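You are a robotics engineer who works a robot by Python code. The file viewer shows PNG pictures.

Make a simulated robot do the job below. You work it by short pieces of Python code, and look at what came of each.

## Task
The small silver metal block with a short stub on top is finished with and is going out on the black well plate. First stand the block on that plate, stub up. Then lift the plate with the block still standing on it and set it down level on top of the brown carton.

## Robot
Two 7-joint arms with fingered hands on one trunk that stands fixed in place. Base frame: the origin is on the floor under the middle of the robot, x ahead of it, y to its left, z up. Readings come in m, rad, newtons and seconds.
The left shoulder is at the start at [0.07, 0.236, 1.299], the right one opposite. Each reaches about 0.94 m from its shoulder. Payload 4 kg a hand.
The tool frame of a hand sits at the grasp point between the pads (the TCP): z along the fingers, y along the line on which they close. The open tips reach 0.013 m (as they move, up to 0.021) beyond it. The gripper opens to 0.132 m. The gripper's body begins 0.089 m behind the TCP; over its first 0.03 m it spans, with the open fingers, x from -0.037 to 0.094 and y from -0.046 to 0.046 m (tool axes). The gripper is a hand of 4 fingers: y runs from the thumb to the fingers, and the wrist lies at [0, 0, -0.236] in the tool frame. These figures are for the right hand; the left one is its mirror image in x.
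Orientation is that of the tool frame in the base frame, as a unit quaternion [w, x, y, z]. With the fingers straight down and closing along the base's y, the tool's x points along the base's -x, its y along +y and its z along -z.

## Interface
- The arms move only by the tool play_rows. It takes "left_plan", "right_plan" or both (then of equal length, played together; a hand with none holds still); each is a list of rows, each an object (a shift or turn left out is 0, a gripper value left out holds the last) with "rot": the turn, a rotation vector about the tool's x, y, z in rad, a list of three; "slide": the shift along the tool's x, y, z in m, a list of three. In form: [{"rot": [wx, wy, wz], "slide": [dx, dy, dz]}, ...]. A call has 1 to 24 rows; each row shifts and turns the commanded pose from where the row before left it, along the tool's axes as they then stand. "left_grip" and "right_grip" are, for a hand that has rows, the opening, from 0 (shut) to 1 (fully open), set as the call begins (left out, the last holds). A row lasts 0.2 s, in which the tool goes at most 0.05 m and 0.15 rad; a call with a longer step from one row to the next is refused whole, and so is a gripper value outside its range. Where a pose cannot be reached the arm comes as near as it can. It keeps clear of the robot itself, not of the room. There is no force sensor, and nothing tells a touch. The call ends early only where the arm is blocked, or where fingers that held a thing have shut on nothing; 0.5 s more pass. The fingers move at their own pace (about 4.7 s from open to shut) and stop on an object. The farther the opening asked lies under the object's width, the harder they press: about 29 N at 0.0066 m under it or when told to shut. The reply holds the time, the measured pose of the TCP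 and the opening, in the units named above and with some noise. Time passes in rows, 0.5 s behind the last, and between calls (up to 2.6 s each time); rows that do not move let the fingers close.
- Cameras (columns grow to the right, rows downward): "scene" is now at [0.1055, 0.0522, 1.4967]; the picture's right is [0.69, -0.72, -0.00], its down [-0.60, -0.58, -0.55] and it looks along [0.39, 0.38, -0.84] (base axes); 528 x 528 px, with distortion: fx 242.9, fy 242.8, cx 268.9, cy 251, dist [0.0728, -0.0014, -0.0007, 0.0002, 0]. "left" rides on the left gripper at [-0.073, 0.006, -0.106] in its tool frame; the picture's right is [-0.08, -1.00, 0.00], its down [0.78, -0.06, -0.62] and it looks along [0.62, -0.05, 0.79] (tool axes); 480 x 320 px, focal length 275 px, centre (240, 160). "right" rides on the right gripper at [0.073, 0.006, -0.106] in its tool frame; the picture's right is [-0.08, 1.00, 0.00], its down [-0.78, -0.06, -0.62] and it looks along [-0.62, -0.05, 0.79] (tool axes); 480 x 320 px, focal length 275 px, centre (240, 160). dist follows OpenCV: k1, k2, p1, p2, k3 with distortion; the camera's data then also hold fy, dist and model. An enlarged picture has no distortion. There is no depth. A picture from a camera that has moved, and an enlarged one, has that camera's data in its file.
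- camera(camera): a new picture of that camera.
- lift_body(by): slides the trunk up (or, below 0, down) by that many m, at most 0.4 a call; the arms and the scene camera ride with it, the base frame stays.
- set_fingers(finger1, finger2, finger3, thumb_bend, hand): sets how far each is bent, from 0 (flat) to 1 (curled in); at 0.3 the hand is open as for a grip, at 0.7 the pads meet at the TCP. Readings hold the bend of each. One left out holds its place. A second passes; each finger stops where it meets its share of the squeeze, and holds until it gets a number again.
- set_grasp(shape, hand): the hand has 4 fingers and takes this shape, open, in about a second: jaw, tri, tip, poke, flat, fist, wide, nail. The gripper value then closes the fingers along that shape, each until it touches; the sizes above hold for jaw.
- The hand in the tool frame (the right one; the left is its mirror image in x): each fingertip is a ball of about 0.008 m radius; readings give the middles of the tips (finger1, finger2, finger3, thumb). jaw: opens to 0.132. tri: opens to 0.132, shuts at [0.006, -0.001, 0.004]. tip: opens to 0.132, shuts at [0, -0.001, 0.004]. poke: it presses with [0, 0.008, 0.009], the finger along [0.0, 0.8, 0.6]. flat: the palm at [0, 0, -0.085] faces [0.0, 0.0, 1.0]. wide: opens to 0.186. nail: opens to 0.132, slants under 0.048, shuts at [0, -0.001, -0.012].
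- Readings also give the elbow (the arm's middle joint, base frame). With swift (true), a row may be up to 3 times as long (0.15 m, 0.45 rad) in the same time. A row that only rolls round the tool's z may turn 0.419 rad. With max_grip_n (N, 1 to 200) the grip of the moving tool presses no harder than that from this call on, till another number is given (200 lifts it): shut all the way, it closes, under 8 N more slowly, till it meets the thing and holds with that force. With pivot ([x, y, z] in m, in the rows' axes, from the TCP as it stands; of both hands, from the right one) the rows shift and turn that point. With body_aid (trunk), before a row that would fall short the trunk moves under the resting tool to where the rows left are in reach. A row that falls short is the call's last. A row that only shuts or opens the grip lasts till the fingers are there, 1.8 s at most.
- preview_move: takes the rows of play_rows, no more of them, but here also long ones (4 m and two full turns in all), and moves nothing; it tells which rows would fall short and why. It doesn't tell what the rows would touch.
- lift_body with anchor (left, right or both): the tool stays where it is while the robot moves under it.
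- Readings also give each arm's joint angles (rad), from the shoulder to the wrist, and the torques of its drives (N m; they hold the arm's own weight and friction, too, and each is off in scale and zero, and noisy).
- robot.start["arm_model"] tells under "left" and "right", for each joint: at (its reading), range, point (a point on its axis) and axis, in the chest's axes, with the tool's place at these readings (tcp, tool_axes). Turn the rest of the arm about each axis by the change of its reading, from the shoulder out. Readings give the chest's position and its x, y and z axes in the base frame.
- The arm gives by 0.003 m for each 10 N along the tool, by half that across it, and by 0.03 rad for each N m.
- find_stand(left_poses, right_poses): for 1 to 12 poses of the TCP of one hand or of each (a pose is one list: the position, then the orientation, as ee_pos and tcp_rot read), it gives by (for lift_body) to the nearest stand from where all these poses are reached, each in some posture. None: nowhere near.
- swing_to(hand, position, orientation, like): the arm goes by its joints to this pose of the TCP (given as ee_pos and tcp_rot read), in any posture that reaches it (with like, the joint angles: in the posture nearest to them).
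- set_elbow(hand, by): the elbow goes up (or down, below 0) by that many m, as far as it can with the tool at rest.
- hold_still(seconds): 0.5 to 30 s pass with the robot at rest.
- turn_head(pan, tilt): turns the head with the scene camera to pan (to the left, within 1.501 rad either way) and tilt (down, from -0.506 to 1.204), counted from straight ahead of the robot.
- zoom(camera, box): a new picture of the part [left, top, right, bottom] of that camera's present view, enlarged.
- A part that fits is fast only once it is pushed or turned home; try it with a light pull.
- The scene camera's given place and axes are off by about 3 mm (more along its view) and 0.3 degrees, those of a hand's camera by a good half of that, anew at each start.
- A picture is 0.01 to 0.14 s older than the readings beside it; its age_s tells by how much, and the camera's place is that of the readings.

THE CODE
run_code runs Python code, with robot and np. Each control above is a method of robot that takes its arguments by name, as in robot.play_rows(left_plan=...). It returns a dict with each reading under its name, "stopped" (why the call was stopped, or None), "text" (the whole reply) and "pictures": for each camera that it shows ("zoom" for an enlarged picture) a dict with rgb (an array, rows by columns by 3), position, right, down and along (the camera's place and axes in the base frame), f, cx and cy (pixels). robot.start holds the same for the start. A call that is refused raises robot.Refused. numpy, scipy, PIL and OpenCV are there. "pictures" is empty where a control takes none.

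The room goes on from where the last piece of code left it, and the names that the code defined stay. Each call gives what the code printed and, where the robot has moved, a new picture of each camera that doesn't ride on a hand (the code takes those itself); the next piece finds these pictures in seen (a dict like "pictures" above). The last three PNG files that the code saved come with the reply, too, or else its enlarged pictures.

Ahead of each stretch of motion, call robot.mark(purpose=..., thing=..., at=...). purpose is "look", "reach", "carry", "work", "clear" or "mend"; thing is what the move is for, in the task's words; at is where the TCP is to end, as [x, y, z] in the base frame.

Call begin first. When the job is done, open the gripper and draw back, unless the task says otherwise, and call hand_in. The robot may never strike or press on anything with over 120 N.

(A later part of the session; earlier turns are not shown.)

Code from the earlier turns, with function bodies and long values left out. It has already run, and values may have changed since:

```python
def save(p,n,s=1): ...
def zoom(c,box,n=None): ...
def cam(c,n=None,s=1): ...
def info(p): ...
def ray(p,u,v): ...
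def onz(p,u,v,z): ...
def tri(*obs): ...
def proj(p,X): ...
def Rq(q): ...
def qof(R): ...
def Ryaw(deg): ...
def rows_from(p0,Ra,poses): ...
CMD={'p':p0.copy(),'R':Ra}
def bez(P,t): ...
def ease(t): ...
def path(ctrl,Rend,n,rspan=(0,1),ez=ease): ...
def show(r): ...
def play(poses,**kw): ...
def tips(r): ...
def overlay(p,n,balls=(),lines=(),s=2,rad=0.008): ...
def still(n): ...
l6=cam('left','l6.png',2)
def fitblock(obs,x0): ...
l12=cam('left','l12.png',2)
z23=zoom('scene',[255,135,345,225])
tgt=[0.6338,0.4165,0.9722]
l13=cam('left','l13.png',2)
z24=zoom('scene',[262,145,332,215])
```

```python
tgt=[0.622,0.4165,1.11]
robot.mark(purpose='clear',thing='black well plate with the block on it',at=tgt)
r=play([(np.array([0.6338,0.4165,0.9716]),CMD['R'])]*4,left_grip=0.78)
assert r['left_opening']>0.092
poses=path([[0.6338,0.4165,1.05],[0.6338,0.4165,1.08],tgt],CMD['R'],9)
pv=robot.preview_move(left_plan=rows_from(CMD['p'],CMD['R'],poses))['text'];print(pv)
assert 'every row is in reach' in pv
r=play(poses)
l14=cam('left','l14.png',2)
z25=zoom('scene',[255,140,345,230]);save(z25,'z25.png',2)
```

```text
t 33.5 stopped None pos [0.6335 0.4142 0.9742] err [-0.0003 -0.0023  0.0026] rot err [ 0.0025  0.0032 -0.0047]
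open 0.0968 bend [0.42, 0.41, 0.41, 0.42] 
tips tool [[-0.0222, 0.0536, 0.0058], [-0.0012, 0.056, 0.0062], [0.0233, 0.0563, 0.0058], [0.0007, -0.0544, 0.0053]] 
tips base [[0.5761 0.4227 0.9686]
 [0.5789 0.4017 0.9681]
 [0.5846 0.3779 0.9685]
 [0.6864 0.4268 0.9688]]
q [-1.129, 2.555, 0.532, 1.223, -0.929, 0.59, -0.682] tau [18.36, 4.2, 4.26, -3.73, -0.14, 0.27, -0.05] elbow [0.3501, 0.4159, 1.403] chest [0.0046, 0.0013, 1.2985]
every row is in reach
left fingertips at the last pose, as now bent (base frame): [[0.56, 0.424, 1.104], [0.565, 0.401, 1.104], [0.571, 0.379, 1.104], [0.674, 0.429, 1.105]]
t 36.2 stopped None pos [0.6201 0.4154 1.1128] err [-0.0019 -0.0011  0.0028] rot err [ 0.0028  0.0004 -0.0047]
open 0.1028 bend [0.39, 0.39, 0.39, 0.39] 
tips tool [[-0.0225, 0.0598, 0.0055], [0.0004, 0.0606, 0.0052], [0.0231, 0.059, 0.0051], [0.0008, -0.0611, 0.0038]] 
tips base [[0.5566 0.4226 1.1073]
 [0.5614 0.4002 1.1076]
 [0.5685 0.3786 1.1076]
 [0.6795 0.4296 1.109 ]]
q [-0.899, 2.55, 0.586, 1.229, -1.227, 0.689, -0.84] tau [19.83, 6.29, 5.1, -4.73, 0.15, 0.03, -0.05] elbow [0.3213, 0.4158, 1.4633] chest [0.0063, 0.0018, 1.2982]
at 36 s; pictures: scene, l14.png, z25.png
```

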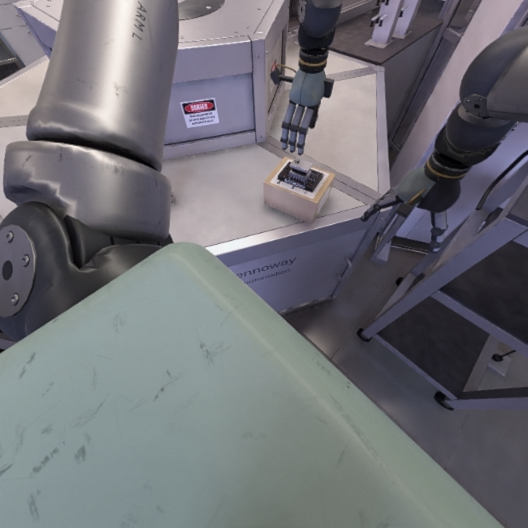

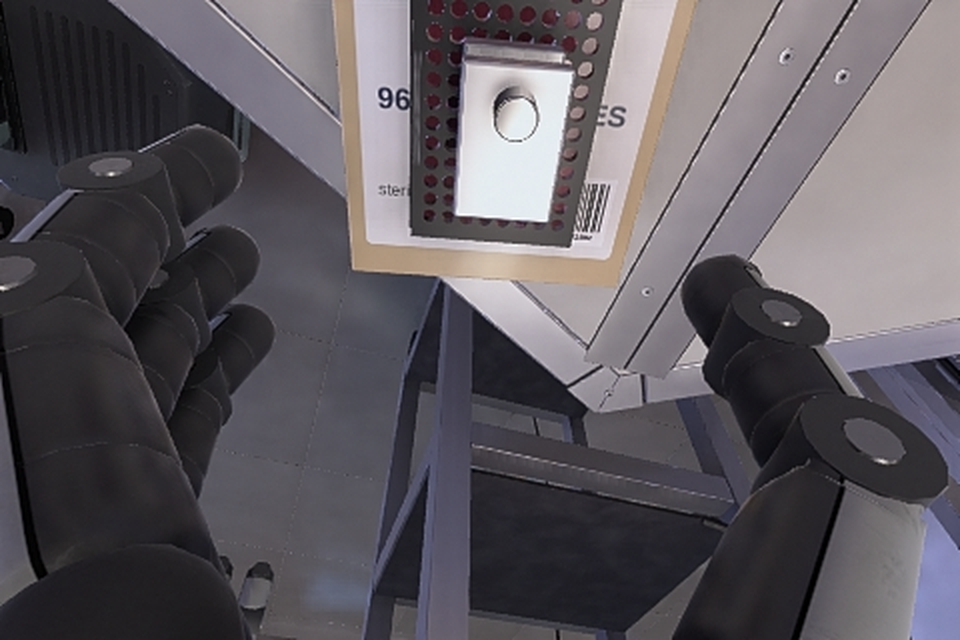

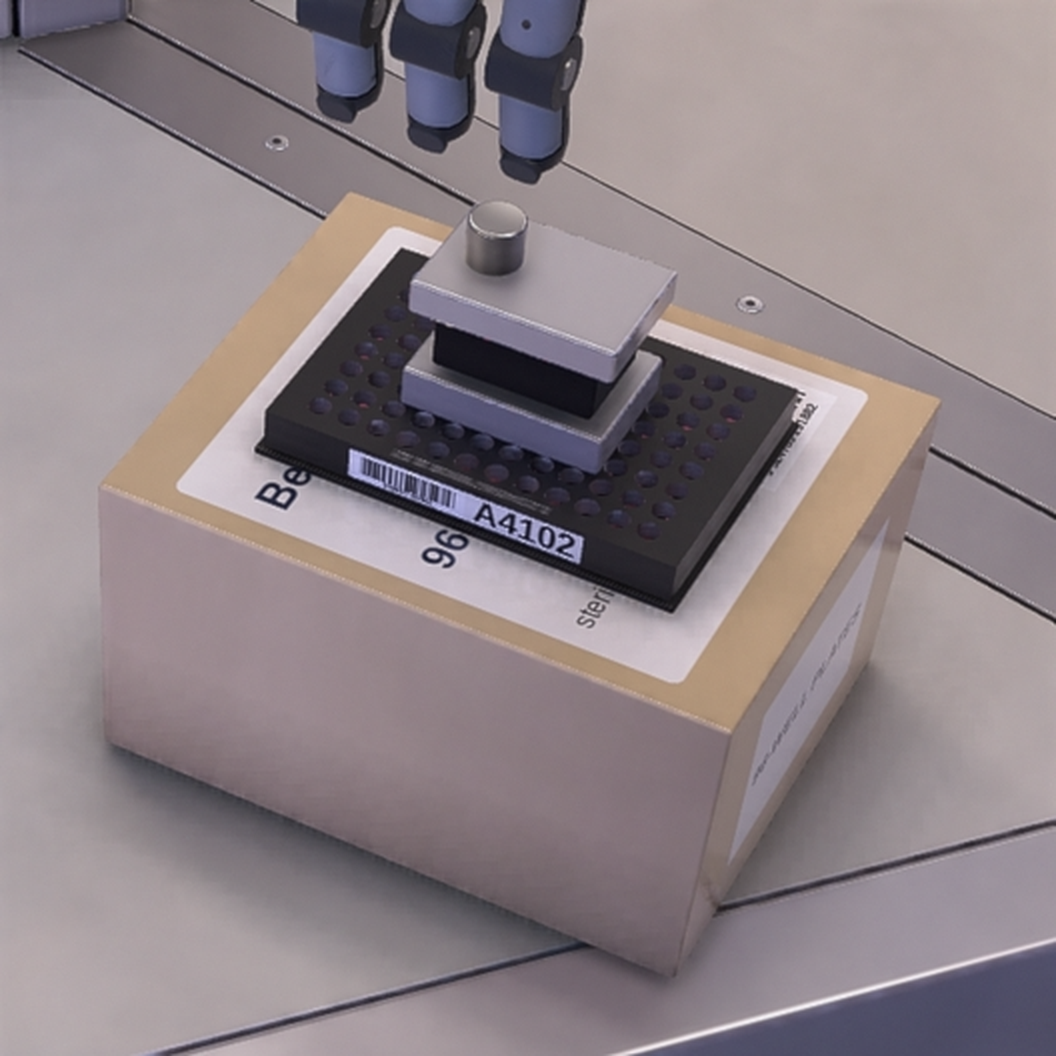

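```python
z26=zoom('scene',[150,90,350,290]);save(z26,'z26.png',2)
```

```text
at 36 s; pictures: z26.png
```

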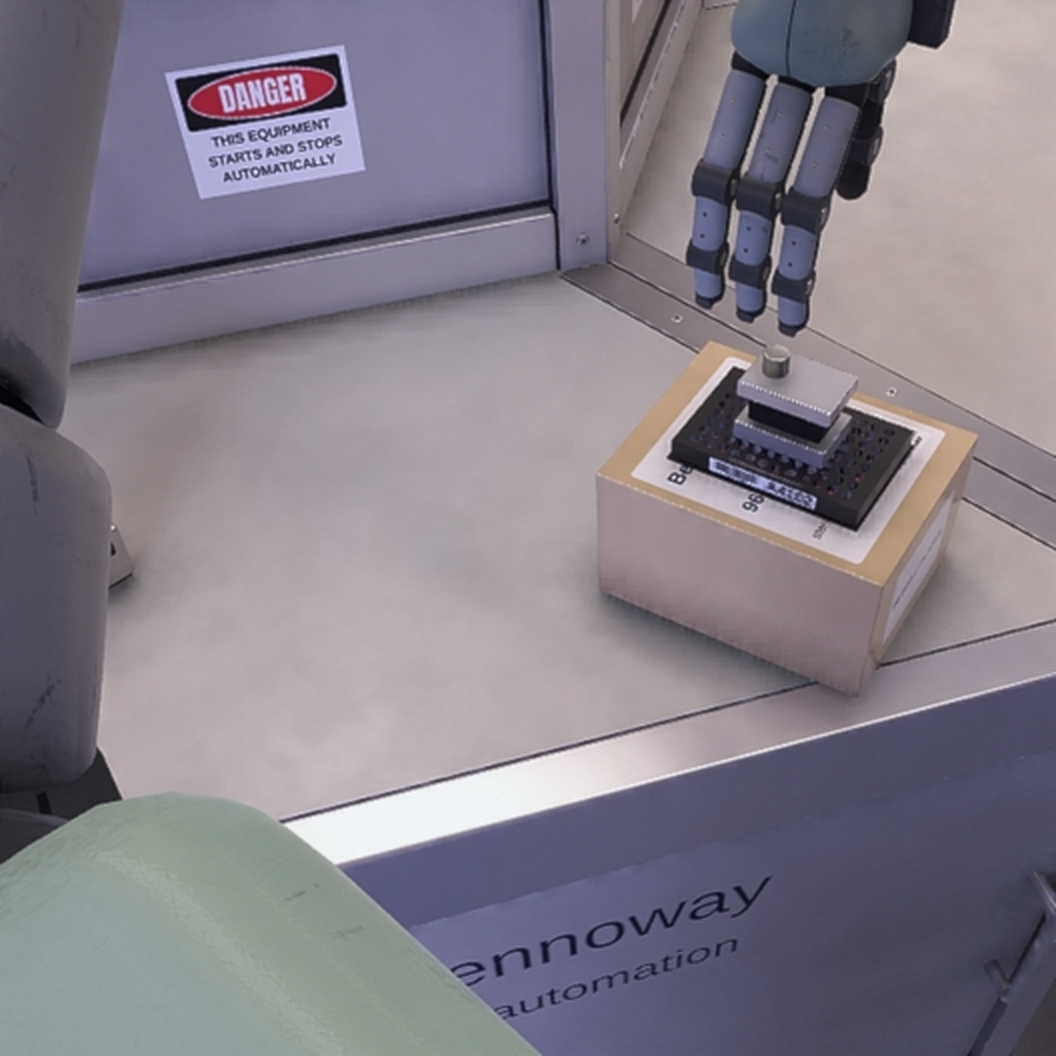

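Request:
hand_in()

```text
Handed in.
```

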